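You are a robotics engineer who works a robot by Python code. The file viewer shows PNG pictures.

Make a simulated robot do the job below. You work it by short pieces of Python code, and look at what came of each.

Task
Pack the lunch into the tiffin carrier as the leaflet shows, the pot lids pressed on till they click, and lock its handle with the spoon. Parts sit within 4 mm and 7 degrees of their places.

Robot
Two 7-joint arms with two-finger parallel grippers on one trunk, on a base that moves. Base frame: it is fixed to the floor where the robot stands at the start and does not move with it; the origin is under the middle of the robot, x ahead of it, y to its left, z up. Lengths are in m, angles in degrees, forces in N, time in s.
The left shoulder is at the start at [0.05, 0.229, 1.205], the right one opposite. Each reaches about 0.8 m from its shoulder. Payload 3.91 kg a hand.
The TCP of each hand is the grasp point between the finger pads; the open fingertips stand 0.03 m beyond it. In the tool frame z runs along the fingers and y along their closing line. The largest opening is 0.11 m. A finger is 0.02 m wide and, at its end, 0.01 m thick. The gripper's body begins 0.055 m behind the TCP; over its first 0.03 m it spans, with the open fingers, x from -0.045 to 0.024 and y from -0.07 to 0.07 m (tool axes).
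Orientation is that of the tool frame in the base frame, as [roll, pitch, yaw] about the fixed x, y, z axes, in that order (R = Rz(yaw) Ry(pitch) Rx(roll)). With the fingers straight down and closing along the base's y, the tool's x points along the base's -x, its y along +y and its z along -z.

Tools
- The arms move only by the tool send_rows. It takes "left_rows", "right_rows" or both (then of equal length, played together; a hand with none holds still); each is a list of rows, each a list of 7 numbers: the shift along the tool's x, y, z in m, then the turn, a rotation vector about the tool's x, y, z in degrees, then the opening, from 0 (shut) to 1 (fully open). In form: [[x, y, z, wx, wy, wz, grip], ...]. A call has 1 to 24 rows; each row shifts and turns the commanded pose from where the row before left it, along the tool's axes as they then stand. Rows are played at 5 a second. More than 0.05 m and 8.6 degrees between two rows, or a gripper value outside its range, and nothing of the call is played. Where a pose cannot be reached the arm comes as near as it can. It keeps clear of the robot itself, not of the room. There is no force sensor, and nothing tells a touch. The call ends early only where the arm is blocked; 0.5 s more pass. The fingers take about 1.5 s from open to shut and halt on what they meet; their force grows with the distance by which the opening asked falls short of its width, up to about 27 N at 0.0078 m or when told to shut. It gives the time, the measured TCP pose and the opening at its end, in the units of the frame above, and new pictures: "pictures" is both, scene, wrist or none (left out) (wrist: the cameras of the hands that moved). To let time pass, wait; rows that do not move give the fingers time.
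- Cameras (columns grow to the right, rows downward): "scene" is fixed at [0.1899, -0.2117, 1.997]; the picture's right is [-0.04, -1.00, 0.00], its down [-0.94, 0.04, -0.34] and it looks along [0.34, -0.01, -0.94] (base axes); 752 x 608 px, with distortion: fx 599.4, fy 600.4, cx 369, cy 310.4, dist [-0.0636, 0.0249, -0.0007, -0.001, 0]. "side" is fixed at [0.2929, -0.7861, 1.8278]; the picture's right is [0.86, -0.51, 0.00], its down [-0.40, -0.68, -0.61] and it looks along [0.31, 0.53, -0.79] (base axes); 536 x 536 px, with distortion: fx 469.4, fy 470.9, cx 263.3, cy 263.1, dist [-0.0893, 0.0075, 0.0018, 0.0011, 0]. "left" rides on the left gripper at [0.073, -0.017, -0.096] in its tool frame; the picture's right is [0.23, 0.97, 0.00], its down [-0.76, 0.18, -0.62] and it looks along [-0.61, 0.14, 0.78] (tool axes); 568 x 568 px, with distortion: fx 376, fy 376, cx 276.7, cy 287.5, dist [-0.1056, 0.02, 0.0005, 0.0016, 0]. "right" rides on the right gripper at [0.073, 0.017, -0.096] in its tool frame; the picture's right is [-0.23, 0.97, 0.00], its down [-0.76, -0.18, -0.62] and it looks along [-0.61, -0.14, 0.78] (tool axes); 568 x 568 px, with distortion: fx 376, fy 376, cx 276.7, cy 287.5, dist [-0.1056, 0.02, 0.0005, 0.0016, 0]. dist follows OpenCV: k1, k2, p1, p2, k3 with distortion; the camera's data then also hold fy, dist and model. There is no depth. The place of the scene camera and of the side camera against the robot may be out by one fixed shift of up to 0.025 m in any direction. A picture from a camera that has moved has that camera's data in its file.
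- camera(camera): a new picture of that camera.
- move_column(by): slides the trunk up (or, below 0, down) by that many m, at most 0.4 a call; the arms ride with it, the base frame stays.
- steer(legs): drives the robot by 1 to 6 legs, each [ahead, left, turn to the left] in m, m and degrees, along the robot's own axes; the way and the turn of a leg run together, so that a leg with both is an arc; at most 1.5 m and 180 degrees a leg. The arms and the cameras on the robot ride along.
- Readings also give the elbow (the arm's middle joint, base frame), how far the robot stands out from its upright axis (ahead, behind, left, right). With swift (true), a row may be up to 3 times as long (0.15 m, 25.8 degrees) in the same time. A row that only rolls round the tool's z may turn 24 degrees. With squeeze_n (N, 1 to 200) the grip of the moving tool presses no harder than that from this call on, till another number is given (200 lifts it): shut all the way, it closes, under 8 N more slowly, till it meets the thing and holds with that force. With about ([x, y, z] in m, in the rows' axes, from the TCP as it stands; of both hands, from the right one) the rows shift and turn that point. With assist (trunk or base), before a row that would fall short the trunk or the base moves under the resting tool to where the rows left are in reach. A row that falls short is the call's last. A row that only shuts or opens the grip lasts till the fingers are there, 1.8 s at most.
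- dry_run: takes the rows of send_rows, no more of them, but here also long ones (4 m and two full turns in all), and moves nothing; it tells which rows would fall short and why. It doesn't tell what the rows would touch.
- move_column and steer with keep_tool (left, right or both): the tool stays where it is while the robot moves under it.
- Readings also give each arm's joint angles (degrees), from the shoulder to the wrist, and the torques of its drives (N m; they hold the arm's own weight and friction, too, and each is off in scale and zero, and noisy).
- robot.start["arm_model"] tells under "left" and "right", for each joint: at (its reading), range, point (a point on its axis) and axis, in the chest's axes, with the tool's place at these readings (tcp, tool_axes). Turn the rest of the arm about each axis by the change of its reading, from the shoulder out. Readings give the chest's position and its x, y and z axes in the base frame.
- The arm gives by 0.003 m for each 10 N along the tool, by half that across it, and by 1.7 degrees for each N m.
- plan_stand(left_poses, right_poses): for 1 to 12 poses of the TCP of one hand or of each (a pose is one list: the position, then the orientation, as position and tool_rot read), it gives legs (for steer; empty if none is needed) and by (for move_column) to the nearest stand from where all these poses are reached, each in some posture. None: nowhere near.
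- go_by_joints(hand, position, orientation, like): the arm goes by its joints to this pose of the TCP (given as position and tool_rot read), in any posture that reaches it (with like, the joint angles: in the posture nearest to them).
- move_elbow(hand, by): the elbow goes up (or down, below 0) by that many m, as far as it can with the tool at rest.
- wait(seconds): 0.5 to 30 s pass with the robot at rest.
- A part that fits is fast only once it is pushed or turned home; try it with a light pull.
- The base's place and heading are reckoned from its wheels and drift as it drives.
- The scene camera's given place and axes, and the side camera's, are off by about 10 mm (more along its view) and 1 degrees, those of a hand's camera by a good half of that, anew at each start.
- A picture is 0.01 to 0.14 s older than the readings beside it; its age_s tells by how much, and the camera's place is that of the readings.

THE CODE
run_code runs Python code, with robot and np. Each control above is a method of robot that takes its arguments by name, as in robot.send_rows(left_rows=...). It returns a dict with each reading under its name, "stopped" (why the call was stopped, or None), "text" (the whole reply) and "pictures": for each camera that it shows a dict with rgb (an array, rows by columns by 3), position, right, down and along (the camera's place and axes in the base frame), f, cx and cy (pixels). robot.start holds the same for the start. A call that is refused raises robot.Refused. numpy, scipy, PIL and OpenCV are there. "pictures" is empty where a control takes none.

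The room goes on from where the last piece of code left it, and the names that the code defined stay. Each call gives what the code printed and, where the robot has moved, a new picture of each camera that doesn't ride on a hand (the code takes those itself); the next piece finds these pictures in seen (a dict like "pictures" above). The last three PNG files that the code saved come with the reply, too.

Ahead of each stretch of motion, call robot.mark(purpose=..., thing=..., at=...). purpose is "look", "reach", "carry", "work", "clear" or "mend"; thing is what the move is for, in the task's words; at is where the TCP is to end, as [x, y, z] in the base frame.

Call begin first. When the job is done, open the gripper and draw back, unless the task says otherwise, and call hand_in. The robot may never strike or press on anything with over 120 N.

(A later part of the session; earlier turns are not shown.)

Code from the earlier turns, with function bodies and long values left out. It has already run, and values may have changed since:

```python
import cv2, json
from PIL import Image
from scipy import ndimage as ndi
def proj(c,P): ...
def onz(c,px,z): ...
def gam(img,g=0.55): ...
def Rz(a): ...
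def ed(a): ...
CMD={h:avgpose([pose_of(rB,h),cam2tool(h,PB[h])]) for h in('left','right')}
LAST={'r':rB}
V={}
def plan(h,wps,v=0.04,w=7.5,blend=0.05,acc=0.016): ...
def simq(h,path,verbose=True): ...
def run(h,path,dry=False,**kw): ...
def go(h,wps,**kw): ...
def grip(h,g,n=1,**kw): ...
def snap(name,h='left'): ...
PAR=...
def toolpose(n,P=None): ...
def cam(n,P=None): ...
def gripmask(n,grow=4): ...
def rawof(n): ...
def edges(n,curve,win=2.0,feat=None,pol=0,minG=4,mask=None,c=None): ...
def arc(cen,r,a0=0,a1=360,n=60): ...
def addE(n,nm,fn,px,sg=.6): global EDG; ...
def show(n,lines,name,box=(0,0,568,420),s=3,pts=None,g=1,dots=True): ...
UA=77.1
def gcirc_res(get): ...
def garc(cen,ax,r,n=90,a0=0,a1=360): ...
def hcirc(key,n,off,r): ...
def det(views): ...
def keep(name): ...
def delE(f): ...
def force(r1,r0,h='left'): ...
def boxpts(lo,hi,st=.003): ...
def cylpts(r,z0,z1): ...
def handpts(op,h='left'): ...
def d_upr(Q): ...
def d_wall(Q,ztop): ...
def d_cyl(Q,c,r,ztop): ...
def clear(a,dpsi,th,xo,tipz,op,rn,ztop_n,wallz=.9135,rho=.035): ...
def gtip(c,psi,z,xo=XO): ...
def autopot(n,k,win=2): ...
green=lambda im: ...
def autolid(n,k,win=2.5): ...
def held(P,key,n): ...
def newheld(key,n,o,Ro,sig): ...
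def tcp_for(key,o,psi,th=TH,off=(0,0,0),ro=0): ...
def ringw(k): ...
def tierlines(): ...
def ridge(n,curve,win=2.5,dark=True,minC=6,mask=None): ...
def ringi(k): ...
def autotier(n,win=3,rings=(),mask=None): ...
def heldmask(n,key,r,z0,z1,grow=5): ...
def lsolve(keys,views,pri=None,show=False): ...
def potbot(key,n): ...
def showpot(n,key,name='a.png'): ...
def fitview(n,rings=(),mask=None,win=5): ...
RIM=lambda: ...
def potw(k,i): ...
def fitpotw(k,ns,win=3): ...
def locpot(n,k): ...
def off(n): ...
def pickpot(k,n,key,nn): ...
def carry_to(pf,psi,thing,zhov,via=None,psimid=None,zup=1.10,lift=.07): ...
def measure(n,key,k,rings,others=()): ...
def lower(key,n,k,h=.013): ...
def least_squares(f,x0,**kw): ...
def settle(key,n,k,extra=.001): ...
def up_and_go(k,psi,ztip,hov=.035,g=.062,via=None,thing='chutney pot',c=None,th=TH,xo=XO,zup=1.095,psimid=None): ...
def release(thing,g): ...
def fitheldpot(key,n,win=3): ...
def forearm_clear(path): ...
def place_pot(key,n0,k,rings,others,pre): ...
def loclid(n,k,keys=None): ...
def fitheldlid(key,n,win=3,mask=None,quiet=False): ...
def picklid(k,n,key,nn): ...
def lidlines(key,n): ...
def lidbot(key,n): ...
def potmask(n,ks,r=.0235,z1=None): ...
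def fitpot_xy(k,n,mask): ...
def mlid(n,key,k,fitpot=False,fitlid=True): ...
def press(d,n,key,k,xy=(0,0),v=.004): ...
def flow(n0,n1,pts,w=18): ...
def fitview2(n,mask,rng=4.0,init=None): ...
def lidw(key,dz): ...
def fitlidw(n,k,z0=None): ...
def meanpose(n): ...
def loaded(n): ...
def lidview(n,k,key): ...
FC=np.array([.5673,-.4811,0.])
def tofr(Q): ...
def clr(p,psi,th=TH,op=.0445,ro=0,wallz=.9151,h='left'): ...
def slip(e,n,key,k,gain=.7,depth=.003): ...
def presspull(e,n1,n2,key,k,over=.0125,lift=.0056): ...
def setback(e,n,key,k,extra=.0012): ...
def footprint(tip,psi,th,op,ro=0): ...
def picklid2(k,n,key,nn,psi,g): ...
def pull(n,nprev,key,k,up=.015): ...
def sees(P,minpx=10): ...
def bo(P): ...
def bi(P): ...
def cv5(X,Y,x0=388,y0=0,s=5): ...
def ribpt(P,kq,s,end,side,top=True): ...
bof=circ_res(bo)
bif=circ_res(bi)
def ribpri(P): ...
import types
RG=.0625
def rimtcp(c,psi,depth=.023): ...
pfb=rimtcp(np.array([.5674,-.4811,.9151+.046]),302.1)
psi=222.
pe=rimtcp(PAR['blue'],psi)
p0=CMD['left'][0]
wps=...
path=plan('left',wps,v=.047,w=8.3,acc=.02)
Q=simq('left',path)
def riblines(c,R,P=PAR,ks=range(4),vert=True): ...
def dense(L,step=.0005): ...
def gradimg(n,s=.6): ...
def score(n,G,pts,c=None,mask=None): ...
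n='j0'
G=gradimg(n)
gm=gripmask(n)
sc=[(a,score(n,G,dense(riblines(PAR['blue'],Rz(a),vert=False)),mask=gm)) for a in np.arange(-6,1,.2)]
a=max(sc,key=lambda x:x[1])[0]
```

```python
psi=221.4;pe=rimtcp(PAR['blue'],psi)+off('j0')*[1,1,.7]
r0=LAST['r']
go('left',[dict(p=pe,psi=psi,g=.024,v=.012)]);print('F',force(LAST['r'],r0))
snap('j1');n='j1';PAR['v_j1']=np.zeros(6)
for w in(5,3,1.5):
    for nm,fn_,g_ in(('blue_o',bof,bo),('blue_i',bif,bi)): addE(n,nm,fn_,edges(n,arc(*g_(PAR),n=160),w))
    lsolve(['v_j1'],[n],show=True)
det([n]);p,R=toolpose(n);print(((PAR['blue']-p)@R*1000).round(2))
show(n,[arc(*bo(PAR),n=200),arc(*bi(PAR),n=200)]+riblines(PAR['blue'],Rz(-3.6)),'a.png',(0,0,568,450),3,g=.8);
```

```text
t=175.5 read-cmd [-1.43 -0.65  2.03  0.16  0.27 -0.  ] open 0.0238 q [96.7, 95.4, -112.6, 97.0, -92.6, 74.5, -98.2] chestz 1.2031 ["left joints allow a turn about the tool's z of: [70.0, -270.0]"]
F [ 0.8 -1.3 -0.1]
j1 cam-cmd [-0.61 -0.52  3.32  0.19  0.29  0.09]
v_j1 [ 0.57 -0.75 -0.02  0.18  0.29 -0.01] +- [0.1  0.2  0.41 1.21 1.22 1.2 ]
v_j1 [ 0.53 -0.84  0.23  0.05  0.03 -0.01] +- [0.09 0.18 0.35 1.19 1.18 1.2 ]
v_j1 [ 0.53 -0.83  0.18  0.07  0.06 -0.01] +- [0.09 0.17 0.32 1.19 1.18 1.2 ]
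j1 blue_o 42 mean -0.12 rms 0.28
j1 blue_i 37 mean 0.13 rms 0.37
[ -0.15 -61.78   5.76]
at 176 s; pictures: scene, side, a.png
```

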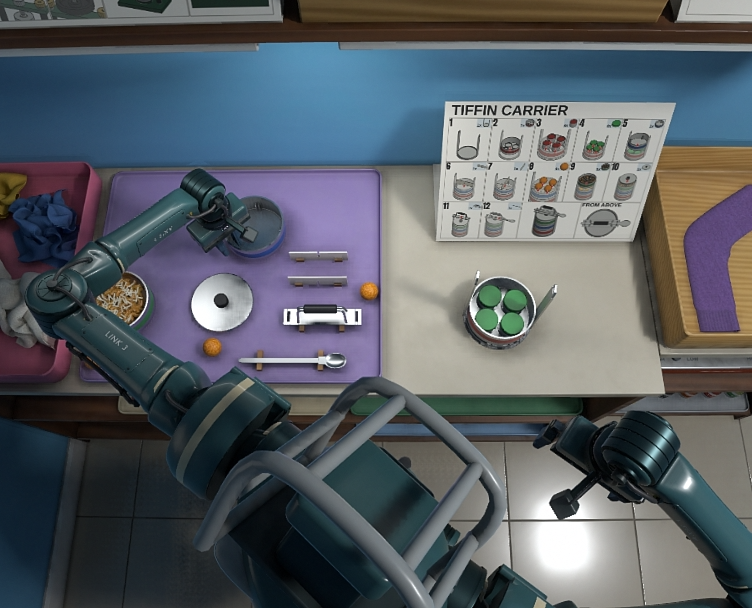

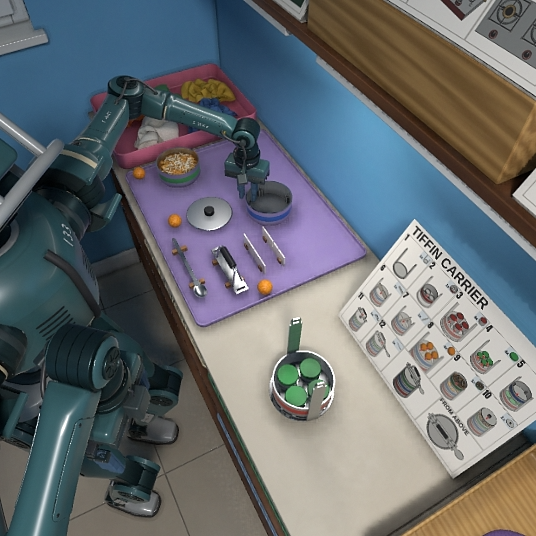

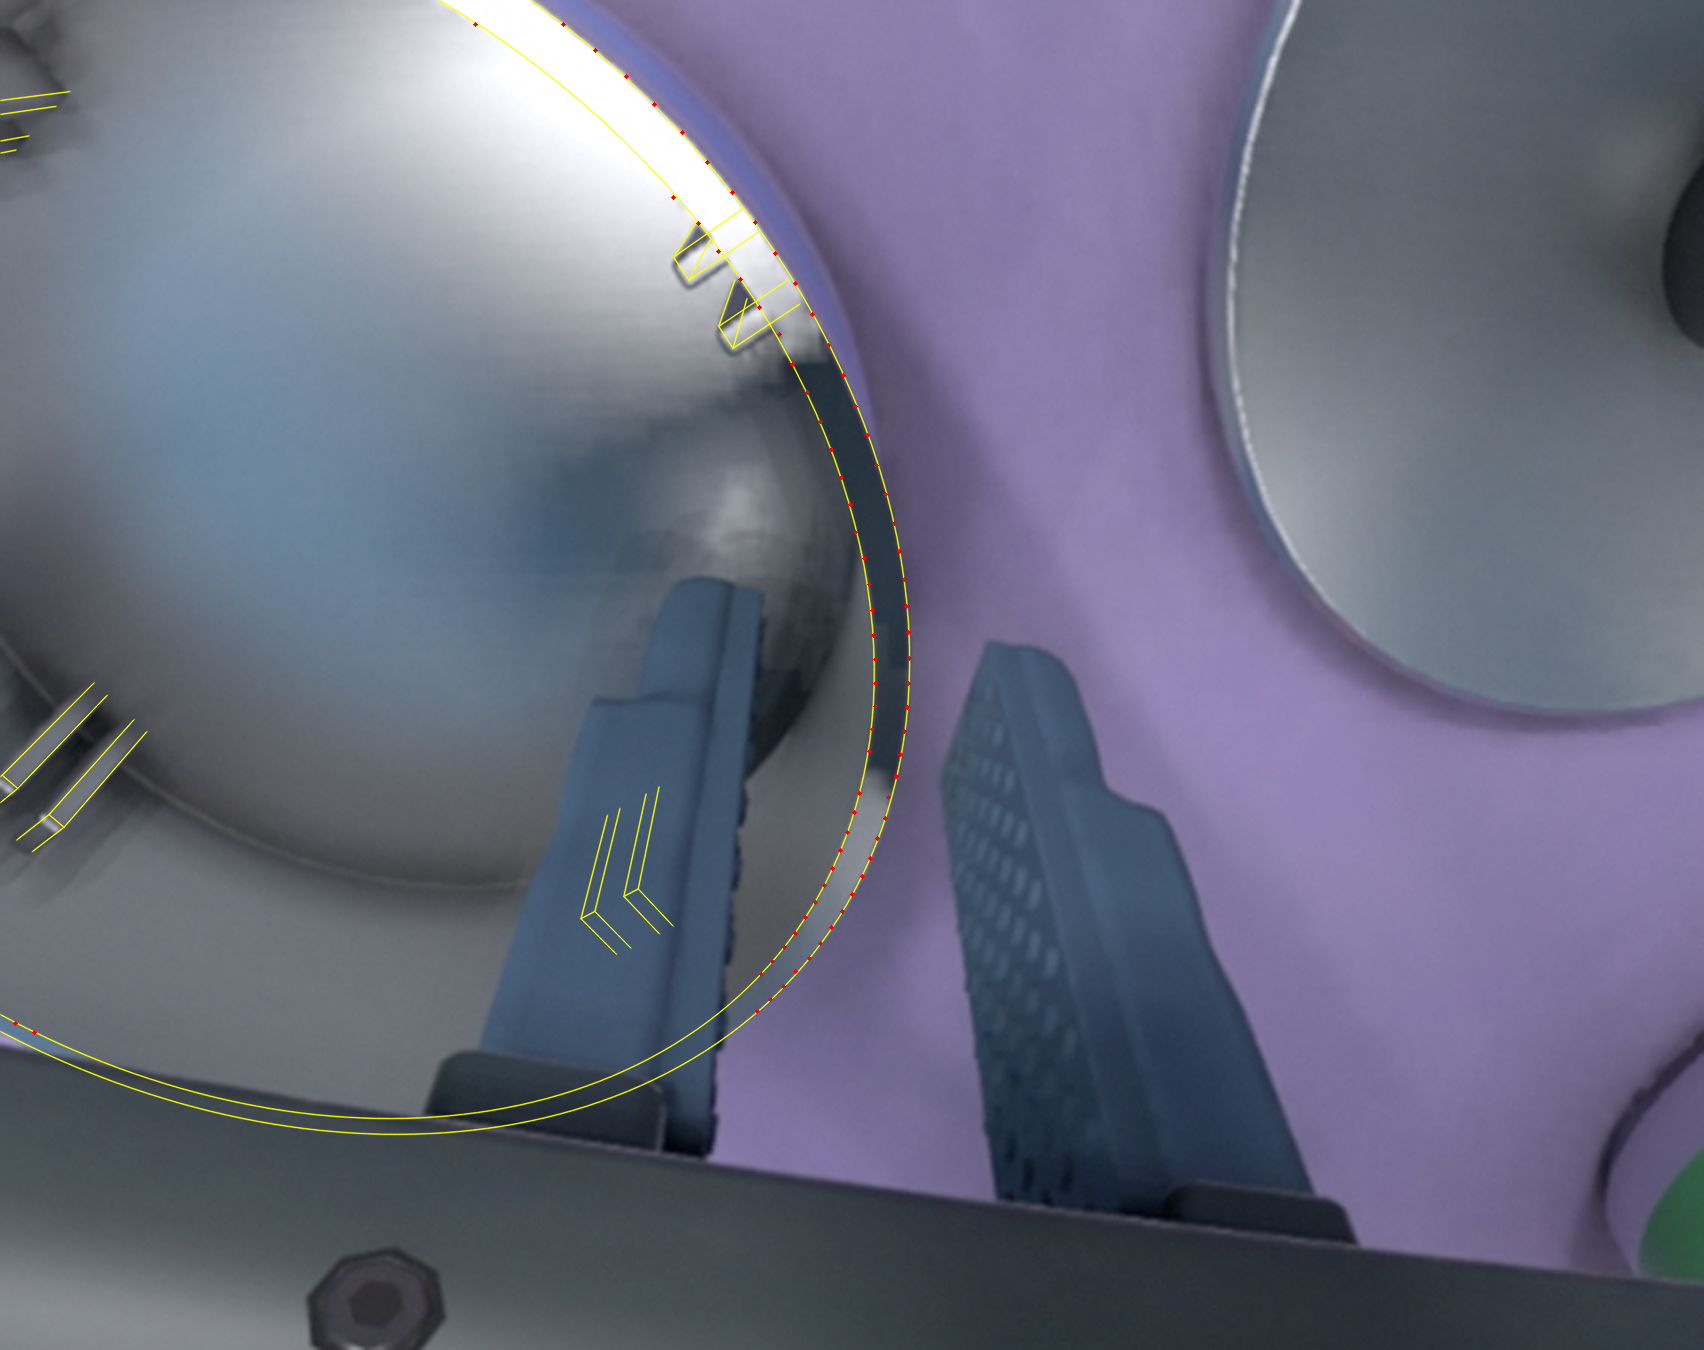

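```python
grip('left',0);snap('j2');n='j2';PAR['v_j2']=PAR['v_j1'].copy()
def fithelddisc(key,n,wins=(5,3,1.5),mask=None,extra=()):
    for w in wins:
        for nm,i in(('ho',0),('hi',1)):
            g=hcirc(key,n,[0,0,0],lambda P,i=i:P['tier_r'][i]);addE(n,nm,gcirc_res(g),edges(n,garc(*g(PAR),160),w,mask=mask))
        for nm,dz,r_,kind in extra:
            g=hcirc(key,n,[0,0,dz],r_);px=(ridge if kind=='r' else edges)(n,garc(*g(PAR),120),min(w,2.5),mask=mask)
            if len(px)>4: addE(n,nm,gcirc_res(g),px,.8)
        lsolve([key],[n])
    print(key,(PAR[key][:3]*1000).round(2),np.degrees(PAR[key][3:]).round(2));det([n])
newheld('h_b',n,PAR['blue'],Rz(86.4),[.002,.001,.001,.02,.02,.001])
fithelddisc('h_b',n)
psi=302.1
pfb=tcp_for('h_b',np.array([.5673,-.4811,.9151+.046]),psi,th=0);print(pfb)
p0=CMD['left'][0]
path=plan('left',[dict(d=[0,0,.08],v=.028),dict(p=np.r_[.62,-.2,1.135],psi=262,b=.09),dict(p=np.r_[pfb[:2],1.135],psi=psi,b=.012),dict(p=np.r_[pfb[:2],1.115],v=.02)],v=.042,w=8.,acc=.016)
Q=simq('left',path);print(path[:,:4].round(3))
```

```text
t=176.3 read-cmd [-1.43 -0.65  2.13 -0.06  0.22  0.2 ] open 0.0036 q [96.7, 95.5, -112.6, 97.0, -92.6, 74.4, -98.2] chestz 1.2031 ["left joints allow a turn about the tool's z of: [70.0, -270.0]"]
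j2 cam-cmd [-0.53 -0.53  3.39  0.11  0.22  0.13]
h_b [ -0.25 -62.08   6.21] [ 0.08 -0.29 -0.  ]
j2 ho 21 mean -0.07 rms 0.26
j2 hi 19 mean 0.06 rms 0.25
[ 0.51484188 -0.51430356  0.96730999]
rows 20 err 0.0 minmargin [56. 24. 36. 30. 71. 16. 74.] end [ 109.    1. -102.   62.  -68.   89.   39.]
[[  0.73    0.059   0.938 221.4  ]
 [  0.729   0.058   0.965 221.578]
 [  0.725   0.048   0.995 223.217]
 [  0.714   0.022   1.019 227.178]
 [  0.7    -0.011   1.036 232.425]
 [  0.686  -0.045   1.054 237.689]
 [  0.671  -0.078   1.072 242.954]
 [  0.657  -0.112   1.089 248.219]
 [  0.643  -0.146   1.106 253.488]
 [  0.629  -0.181   1.119 258.76 ]
 [  0.615  -0.218   1.129 263.981]
 [  0.601  -0.256   1.134 269.091]
 [  0.588  -0.294   1.135 274.045]
 [  0.576  -0.333   1.135 278.945]
 [  0.563  -0.371   1.135 283.845]
 [  0.55   -0.41    1.135 288.745]
 [  0.537  -0.448   1.135 293.645]
 [  0.524  -0.486   1.135 298.503]
 [  0.515  -0.513   1.13  301.922]
 [  0.515  -0.514   1.115 302.1  ]]
at 176 s; pictures: scene, side
```

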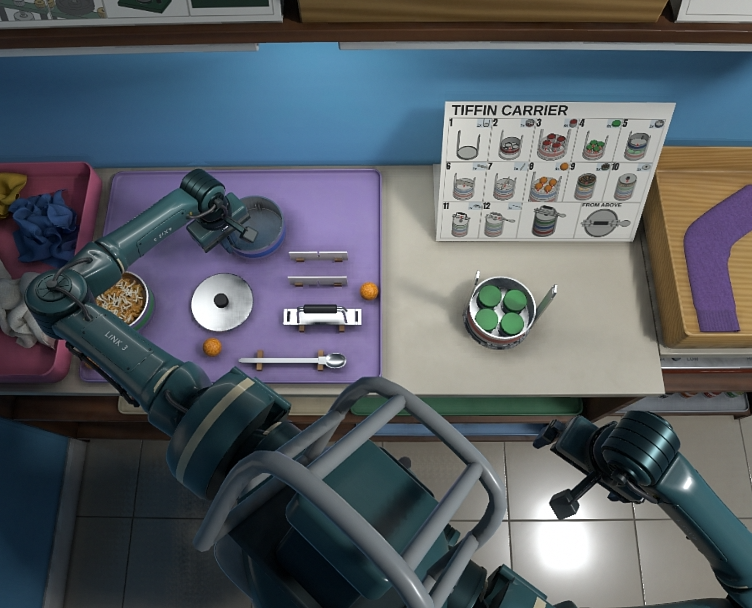

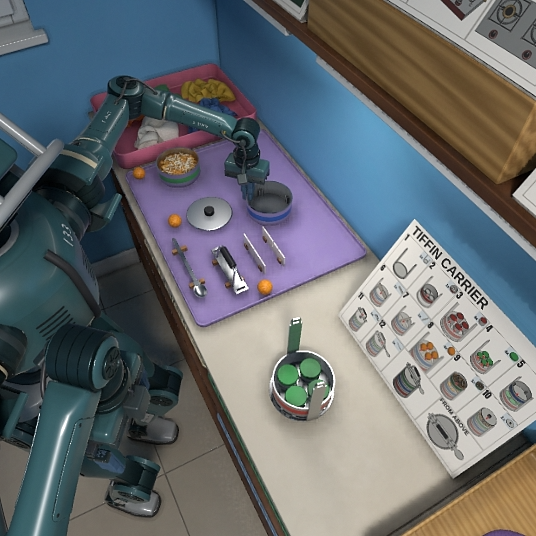

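```python
robot.mark(purpose='carry',thing='blue tier',at=list(map(float,pfb)))
run('left',path);snap('j3');n='j3';PAR['v_j3']=np.zeros(6)
fithelddisc('h_b',n,(3,2,1.5))
def uprlines(U,sgn,w=.013,z0=.87):
    u=ed(UA);v=ed(UA+90);L=[]
    for du in(-.00175,.00175):
        L.append(np.array([U+du*u+w*v-[0,0,U[2]-z0],U+du*u+w*v,U+du*u-w*v,U+du*u-w*v-[0,0,U[2]-z0]]))
    return L
o,Ro=held(PAR,'h_b',n);print(o,np.degrees(Ro[:2,2]),np.degrees(np.arctan2(Ro[1,0],Ro[0,0])))
show(n,[garc(o,Ro[:,2],r_,200) for r_ in PAR['tier_r']]+uprlines(PAR['P_uR'],-1)+[arc(RIM(),r_,n=200) for r_ in PAR['tier_r']],'a.png',(0,0,568,450),3,g=.8);
show(n,[],'b.png',(130,0,400,200),7,g=.7,dots=False);
```

```text
t=180.8 read-cmd [-1.34 -2.6   3.6  -0.07  0.31 -0.2 ] open 0.0035 q [107.2, 0.9, -98.0, 61.2, -71.0, 91.6, 39.6] chestz 1.2026 ["left joints allow a turn about the tool's z of: [210.0, -140.0]"]
j3 cam-cmd [-1.96 -1.13  2.5  -0.15  0.26 -0.23]
h_b [ -0.03 -62.21   6.38] [-0.32 -0.19 -0.  ]
j3 ho 20 mean -0.12 rms 0.18
j3 hi 26 mean 0.12 rms 0.2
[ 0.56648455 -0.48260078  1.11043106] [ 0.51704094 -0.05516184] 166.84469128828135
at 181 s; pictures: scene, side, a.png, b.png
```

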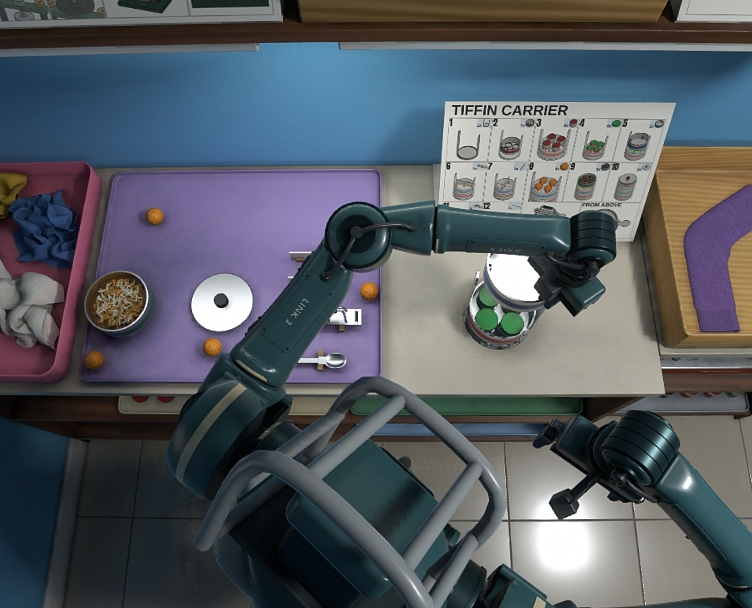

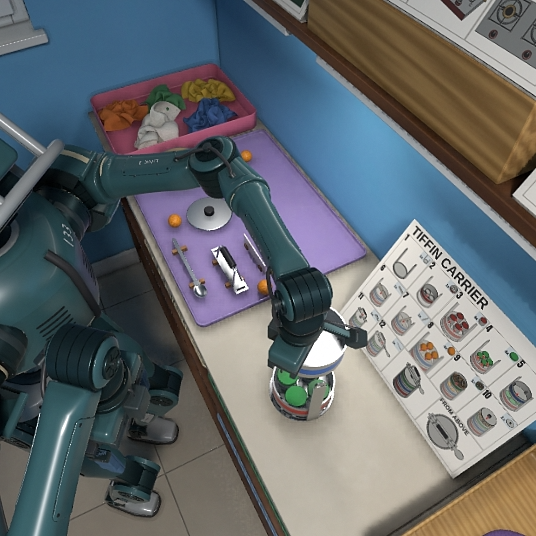

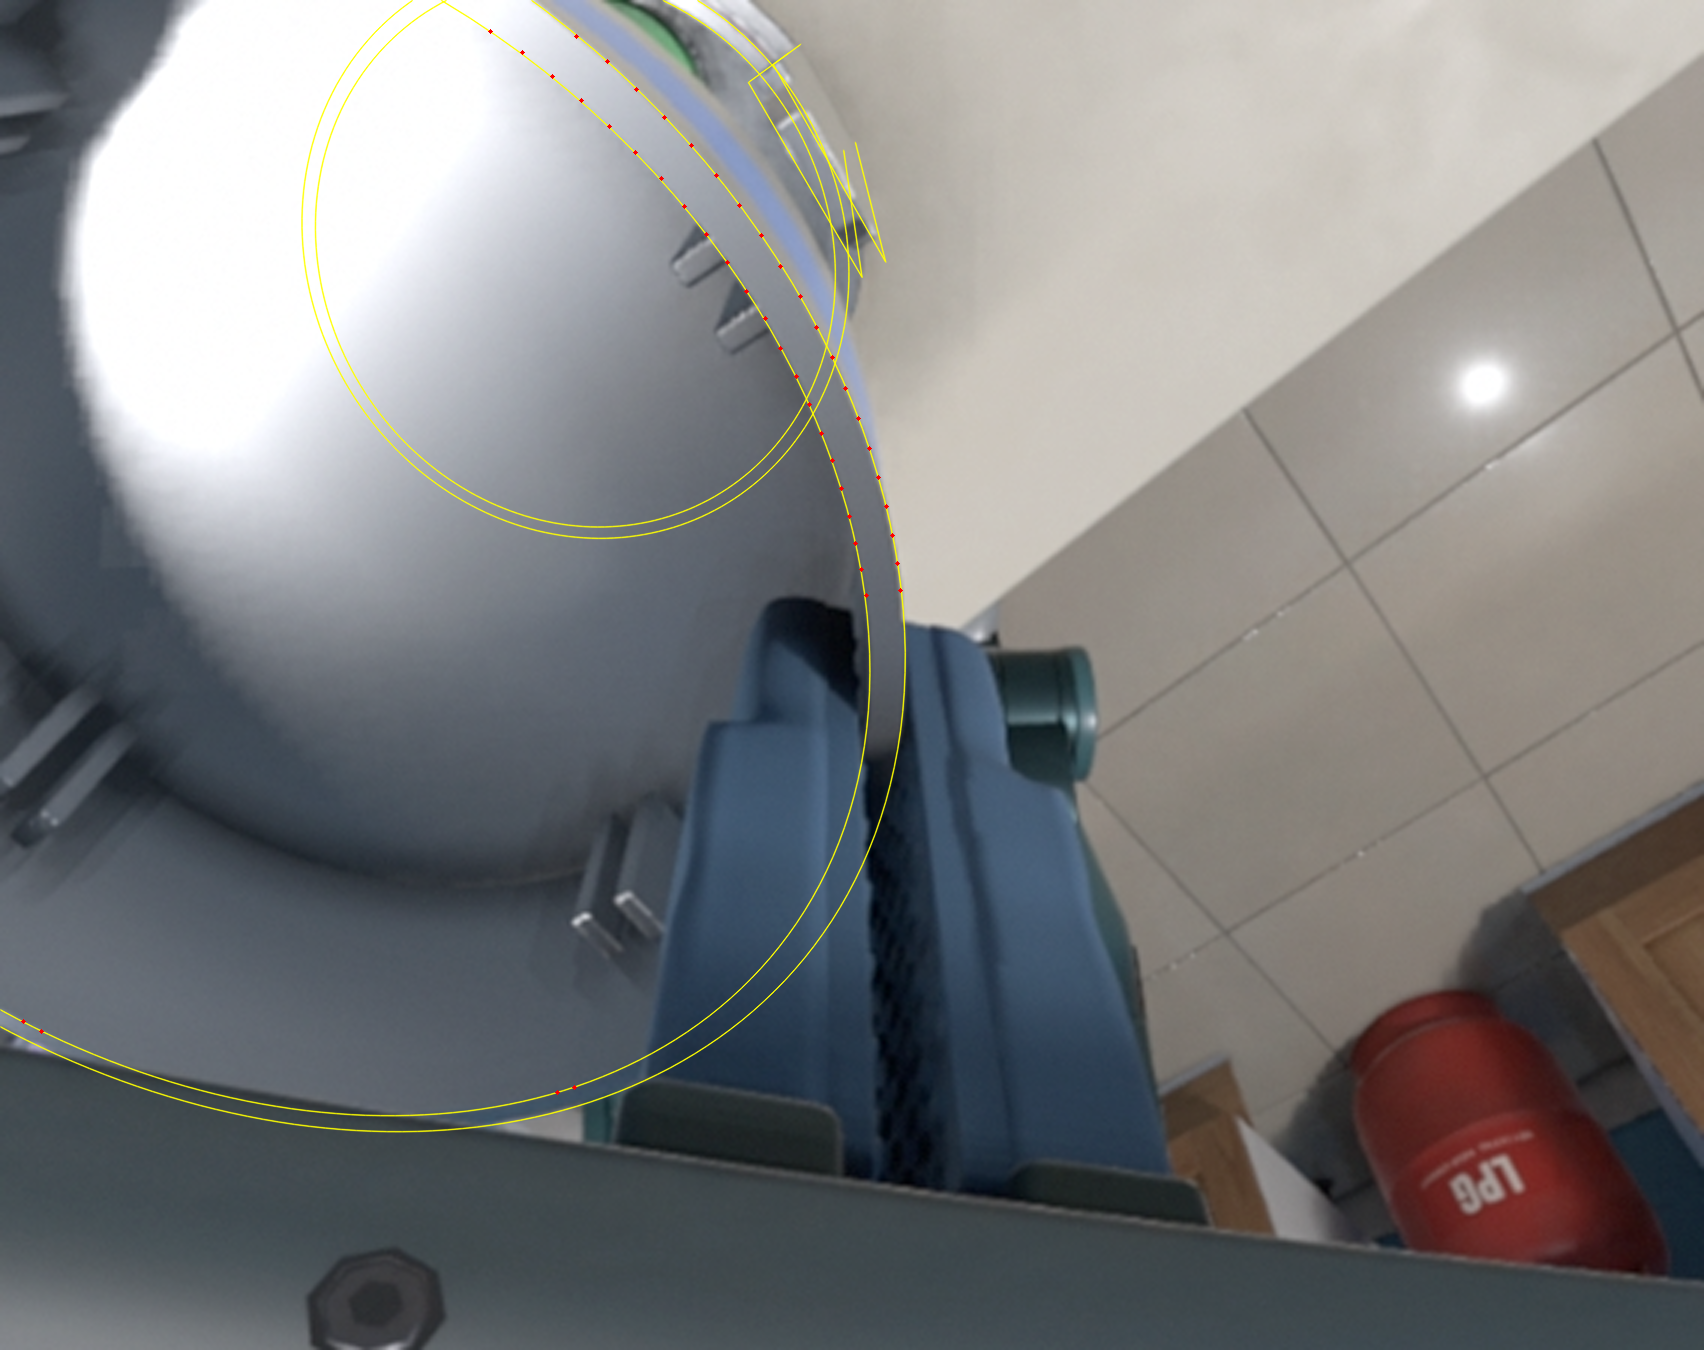

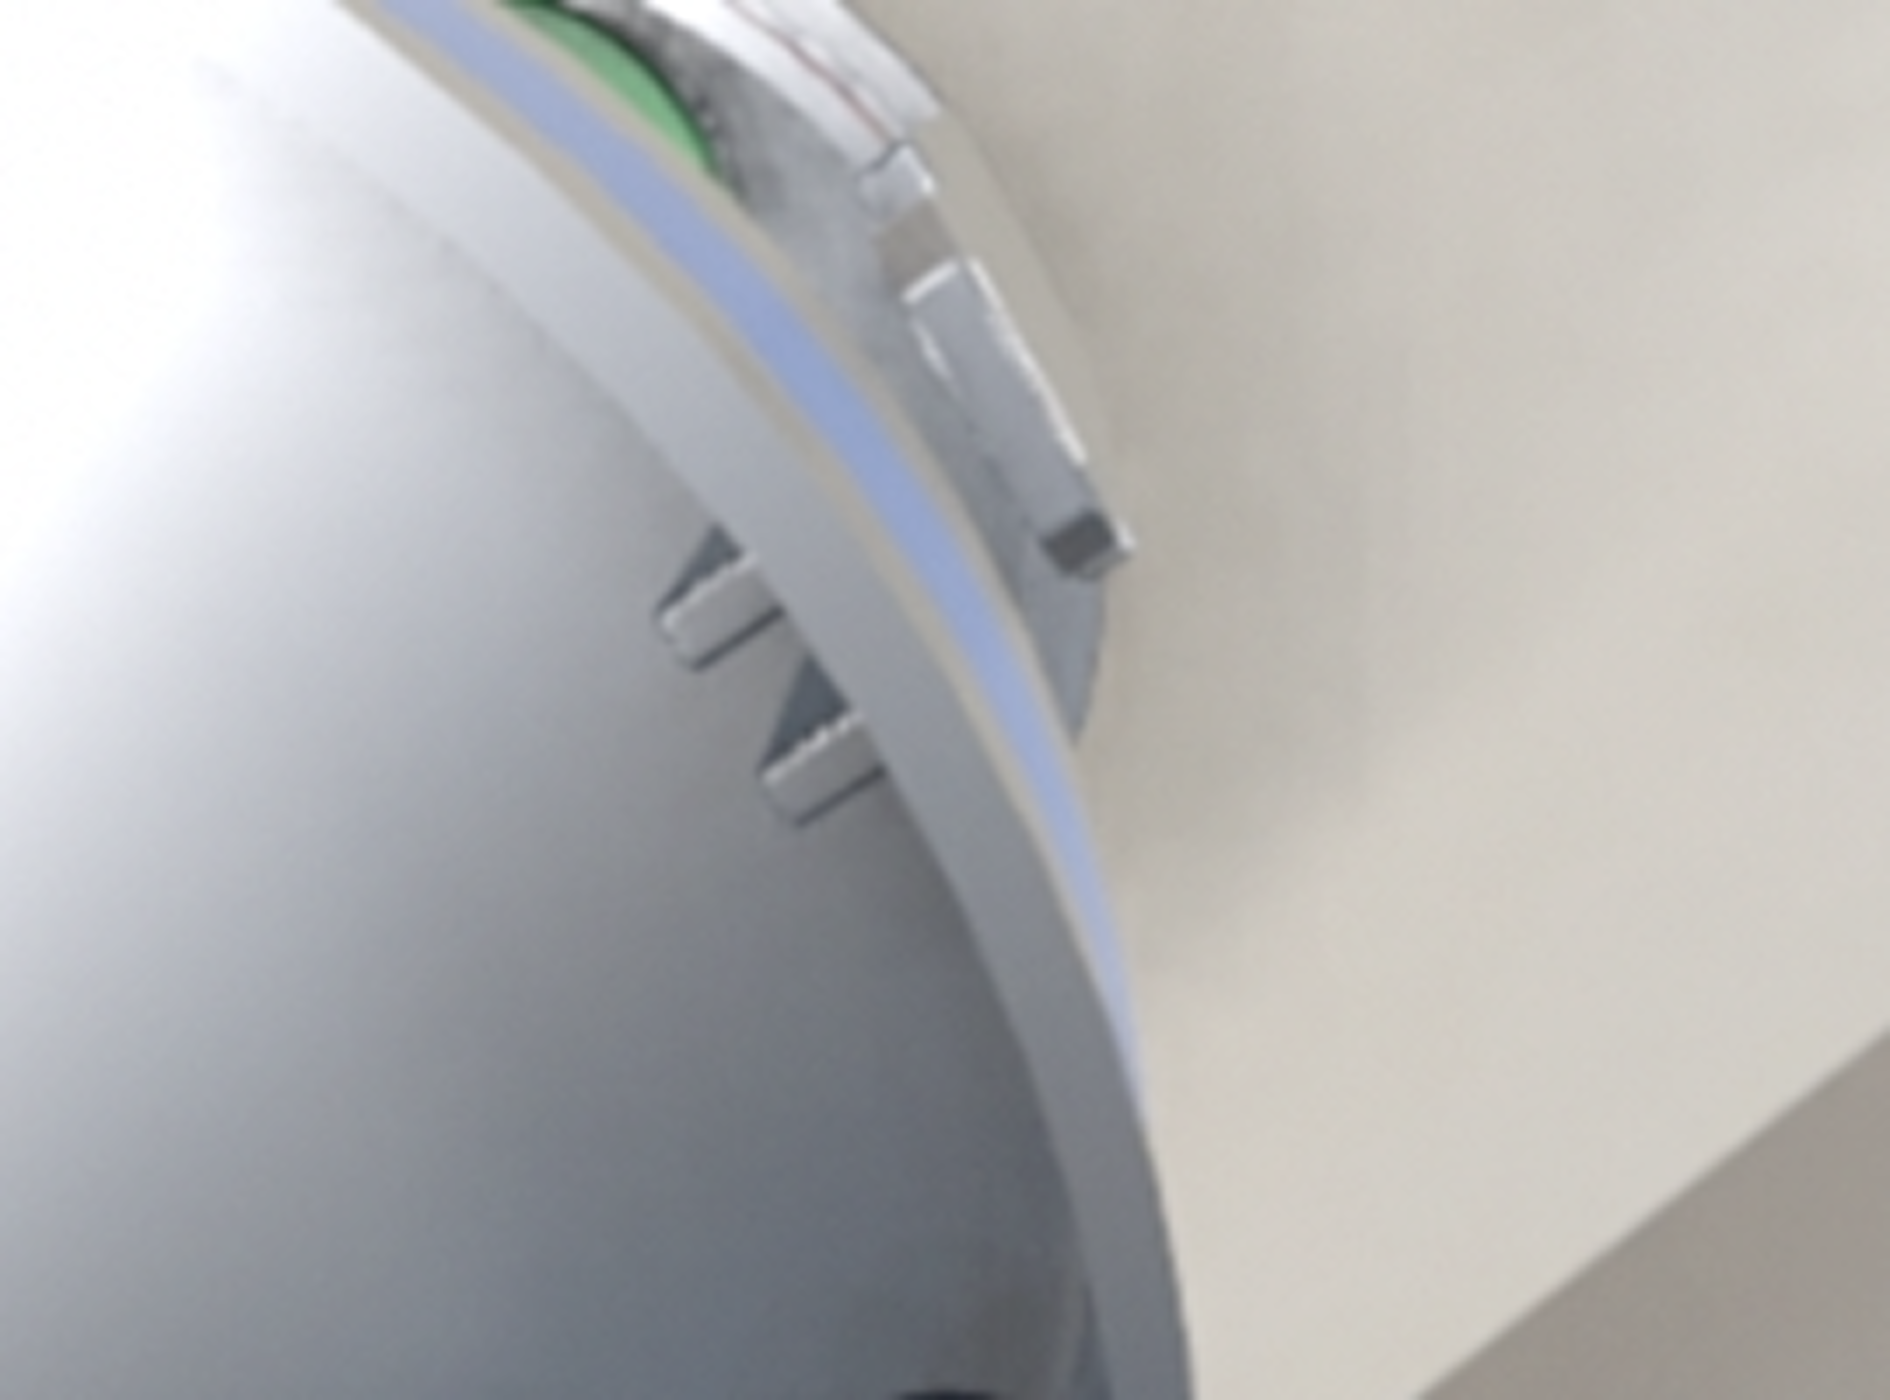

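```python
keep('j3');c=cam('j3')
pts=np.array([cv5(X,Y,130,0,7) for X,Y in[(903,295),(972,253),(1040,540),(1108,503),(1078,582),(1135,548),(872,240),(935,198),(858,178),(905,143)]])
W=np.array([onz(c,u,1.045) for u in pts]).reshape(-1,3);print((tofr(W)*1000).round(1))
print('tier in frame axes',(tofr(o)*1000).round(1),(tofr(o-.046*Ro[:,2])*1000).round(1),tofr(PAR['P_uR'])*1000,tofr(PAR['P_uL'])*1000,tofr(PAR['red3'])*1000)
```

```text
[[ -66.4   -6.1 1045. ]
 [ -70.5   -5.9 1045. ]
 [ -66.2    7.7 1045. ]
 [ -70.2    8.  1045. ]
 [ -66.8   10.6 1045. ]
 [ -70.3   10.7 1045. ]
 [ -66.5   -9.1 1045. ]
 [ -70.2   -9.  1045. ]
 [ -67.4  -11.8 1045. ]
 [ -70.3  -11.9 1045. ]]
tier in frame axes [[  -1.6    0.5 1110.4]] [[  -1.7    0.9 1064.4]] [[ -67.89383242    1.08589318 1044.85043201]] [[  68.50229897    0.00112533 1044.95817591]] [[  0.00129537  -0.06712199 915.0751182 ]]
at 181 s; pictures: none, as the robot has not moved
```

```python
def fr2w(d): return Rz(UA)@np.asarray(d,float)
r0=LAST['r'];d=fr2w([.0015,-.0007,0])
go('left',[dict(d=d+[0,0,-.008],v=.008,b=.003),dict(d=[0,0,-.045],v=.012)]);print('F',force(LAST['r'],r0))
snap('j4');n='j4';PAR['v_j4']=np.zeros(6);fithelddisc('h_b',n,(2,1.5))
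o,Ro=held(PAR,'h_b',n);print((tofr(o)*1000).round(1),np.degrees(Ro[:2,2]))
def tabl(su,z=1.045): return [np.array([[su*.0663,-.007,z],[su*.0703,-.007,z],[su*.0703,.007,z],[su*.0663,.007,z],[su*.0663,-.007,z]])@Rz(UA).T+FC]
show(n,tabl(-1),'b.png',(130,0,400,200),7,g=.7,dots=False);
```

```text
t=182.1 read-cmd [ 0.04 -0.1   0.7  -0.14  0.03  0.3 ] open 0.0036 q [102.6, 2.2, -100.7, 65.2, -74.3, 86.2, 41.9] chestz 1.2026 ["left joints allow a turn about the tool's z of: [210.0, -150.0]"]
F [0.6 0.8 0.9]
j4 cam-cmd [-0.82 -1.9   0.77 -0.18  0.04  0.32]
h_b [  0.01 -62.2    6.31] [-0.29 -0.08 -0.  ]
j4 ho 20 mean -0.04 rms 0.18
j4 hi 23 mean 0.03 rms 0.16
[[   0.8   -0.7 1056.1]] [0.26541473 0.04537227]
at 182 s; pictures: scene, side, b.png
```

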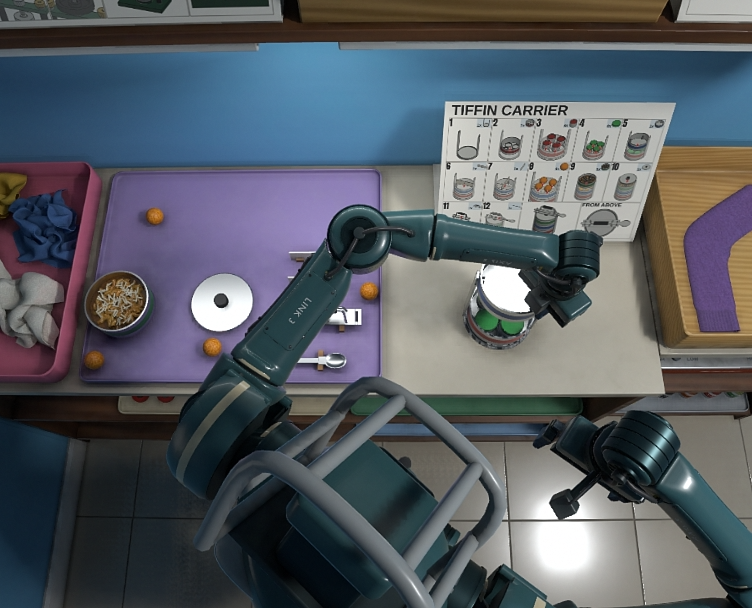

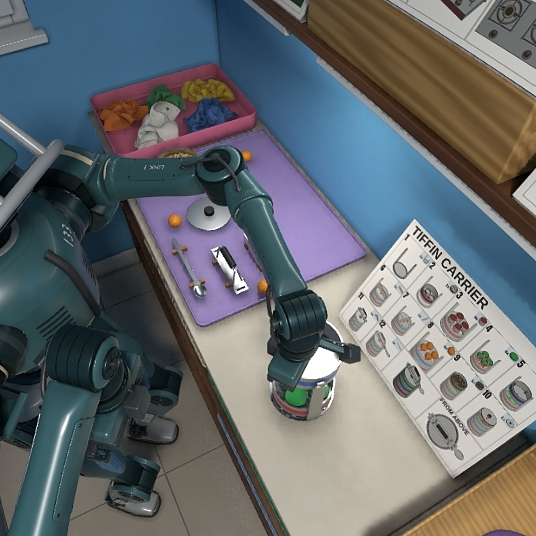

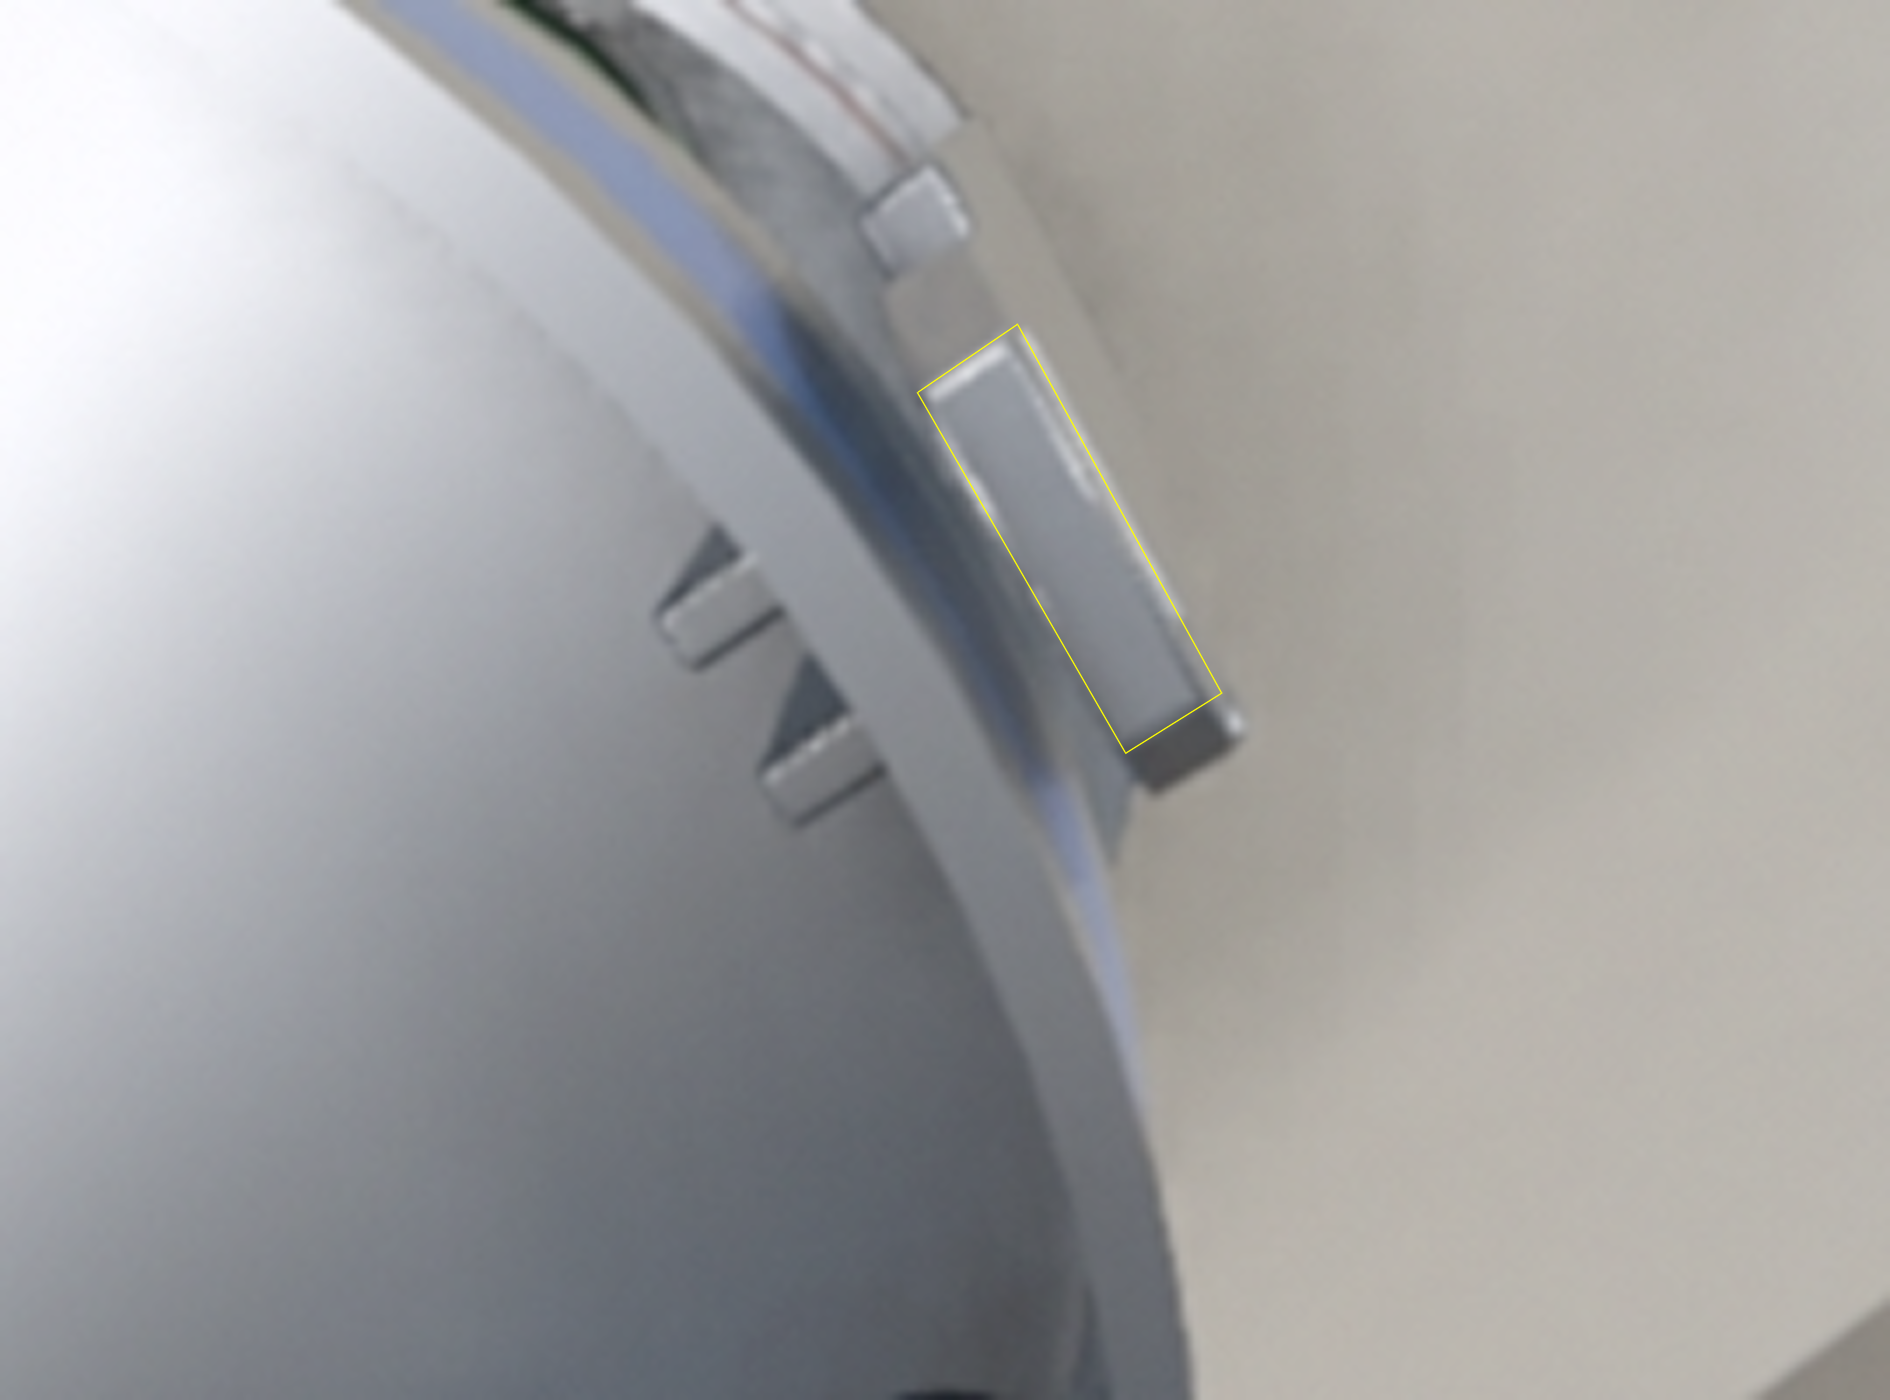

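```python
r0=LAST['r'];d=fr2w([-.0004,.0003,0])
go('left',[dict(d=d+[0,0,-.02],v=.009,b=.003),dict(d=[0,0,-.065],v=.016)]);print('F',force(LAST['r'],r0))
snap('j5');n='j5';PAR['v_j5']=np.zeros(6);fithelddisc('h_b',n,(2,1.5))
o,Ro=held(PAR,'h_b',n);print((tofr(o)*1000).round(1),np.degrees(Ro[:2,2]))
show(n,[garc(o,Ro[:,2],r_,200) for r_ in PAR['tier_r']]+[arc(RIM(),r_,n=200) for r_ in PAR['tier_r']]+tabl(-1)+tabl(-1,.97),'a.png',(0,0,568,450),3,g=.8);
```

```text
t=183.9 read-cmd [-0.98 -0.78  1.3  -0.14  0.03  0.2 ] open 0.0036 q [94.8, 1.6, -104.9, 65.4, -79.4, 78.5, 42.8] chestz 1.2026 ["left joints allow a turn about the tool's z of: [210.0, -130.0]"]
F [0.5 1.3 1.5]
j5 cam-cmd [-0.54 -1.36  0.93 -0.19  0.    0.19]
h_b [ -0.01 -61.92   5.74] [-0.69  0.22 -0.  ]
j5 ho 7 mean 0.05 rms 0.24
j5 hi 6 mean -0.04 rms 0.52
[[  0.1  -0.  971.9]] [0.43114546 0.52056134]
at 184 s; pictures: scene, side, a.png
```

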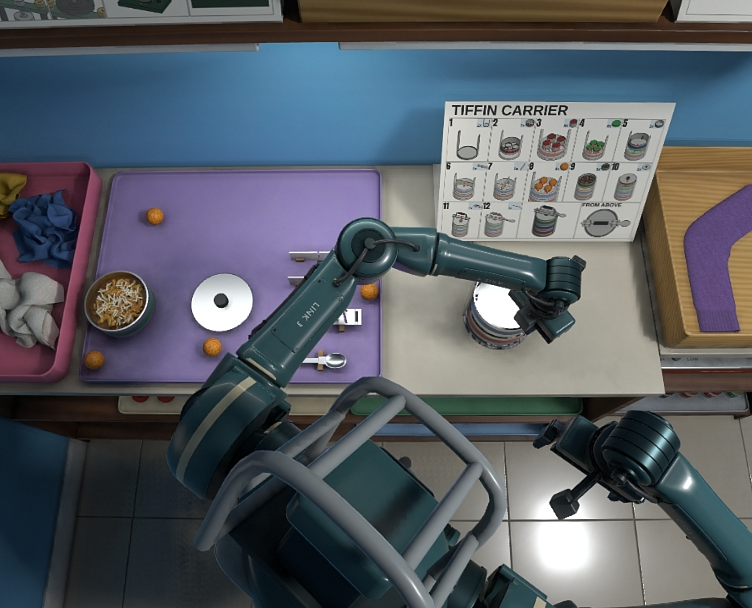

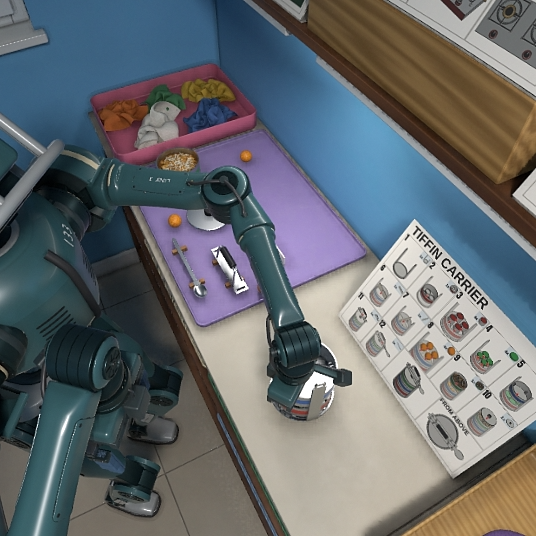

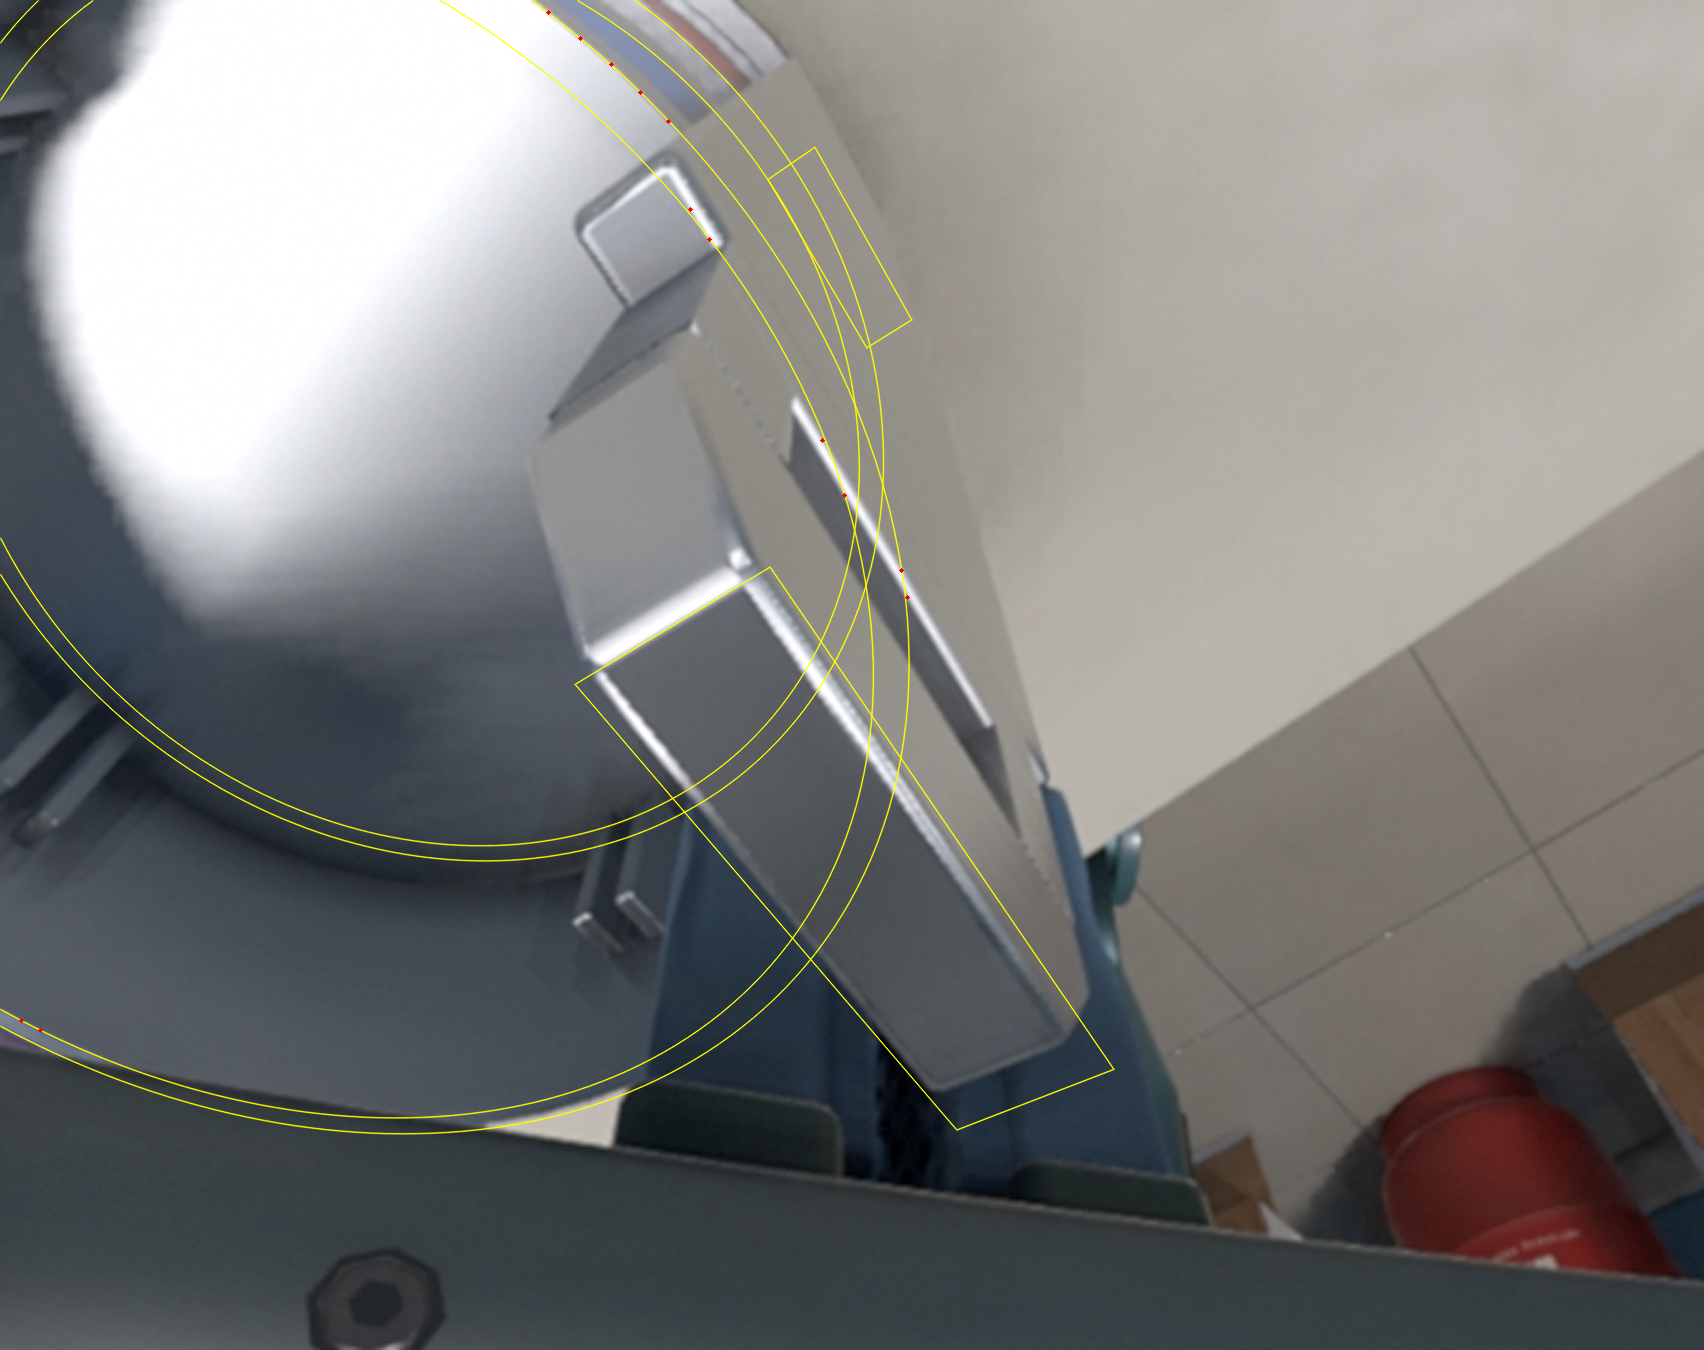

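```python
PAR['h_b']=np.r_[.00001,-.0622,.00631,np.radians([-.29,-.08,0])];delE('j5','ho');delE('j5','hi')
r0=LAST['r']
go('left',[dict(d=[0,0,-.0135],v=.004)]);print('F',force(LAST['r'],r0))
snap('j6');n='j6';PAR['v_j6']=np.zeros(6);loaded(n)
o,Ro=held(PAR,'h_b',n);print((tofr(o)*1000).round(1),np.degrees(Ro[:2,2]))
show(n,[garc(o,Ro[:,2],r_,200) for r_ in PAR['tier_r']]+[arc(RIM(),r_,n=200) for r_ in PAR['tier_r']]+tabl(-1),'a.png',(0,0,568,568),2.5,g=.8);
```

```text
Traceback (most recent call last):
  File "code115", line 1, in <module>
    PAR['h_b']=np.r_[.00001,-.0622,.00631,np.radians([-.29,-.08,0])];delE('j5','ho');delE('j5','hi')
                                                                     ~~~~^^^^^^^^^^^
TypeError: delE() takes 1 positional argument but 2 were given
at 184 s; pictures: none, as the robot has not moved
```

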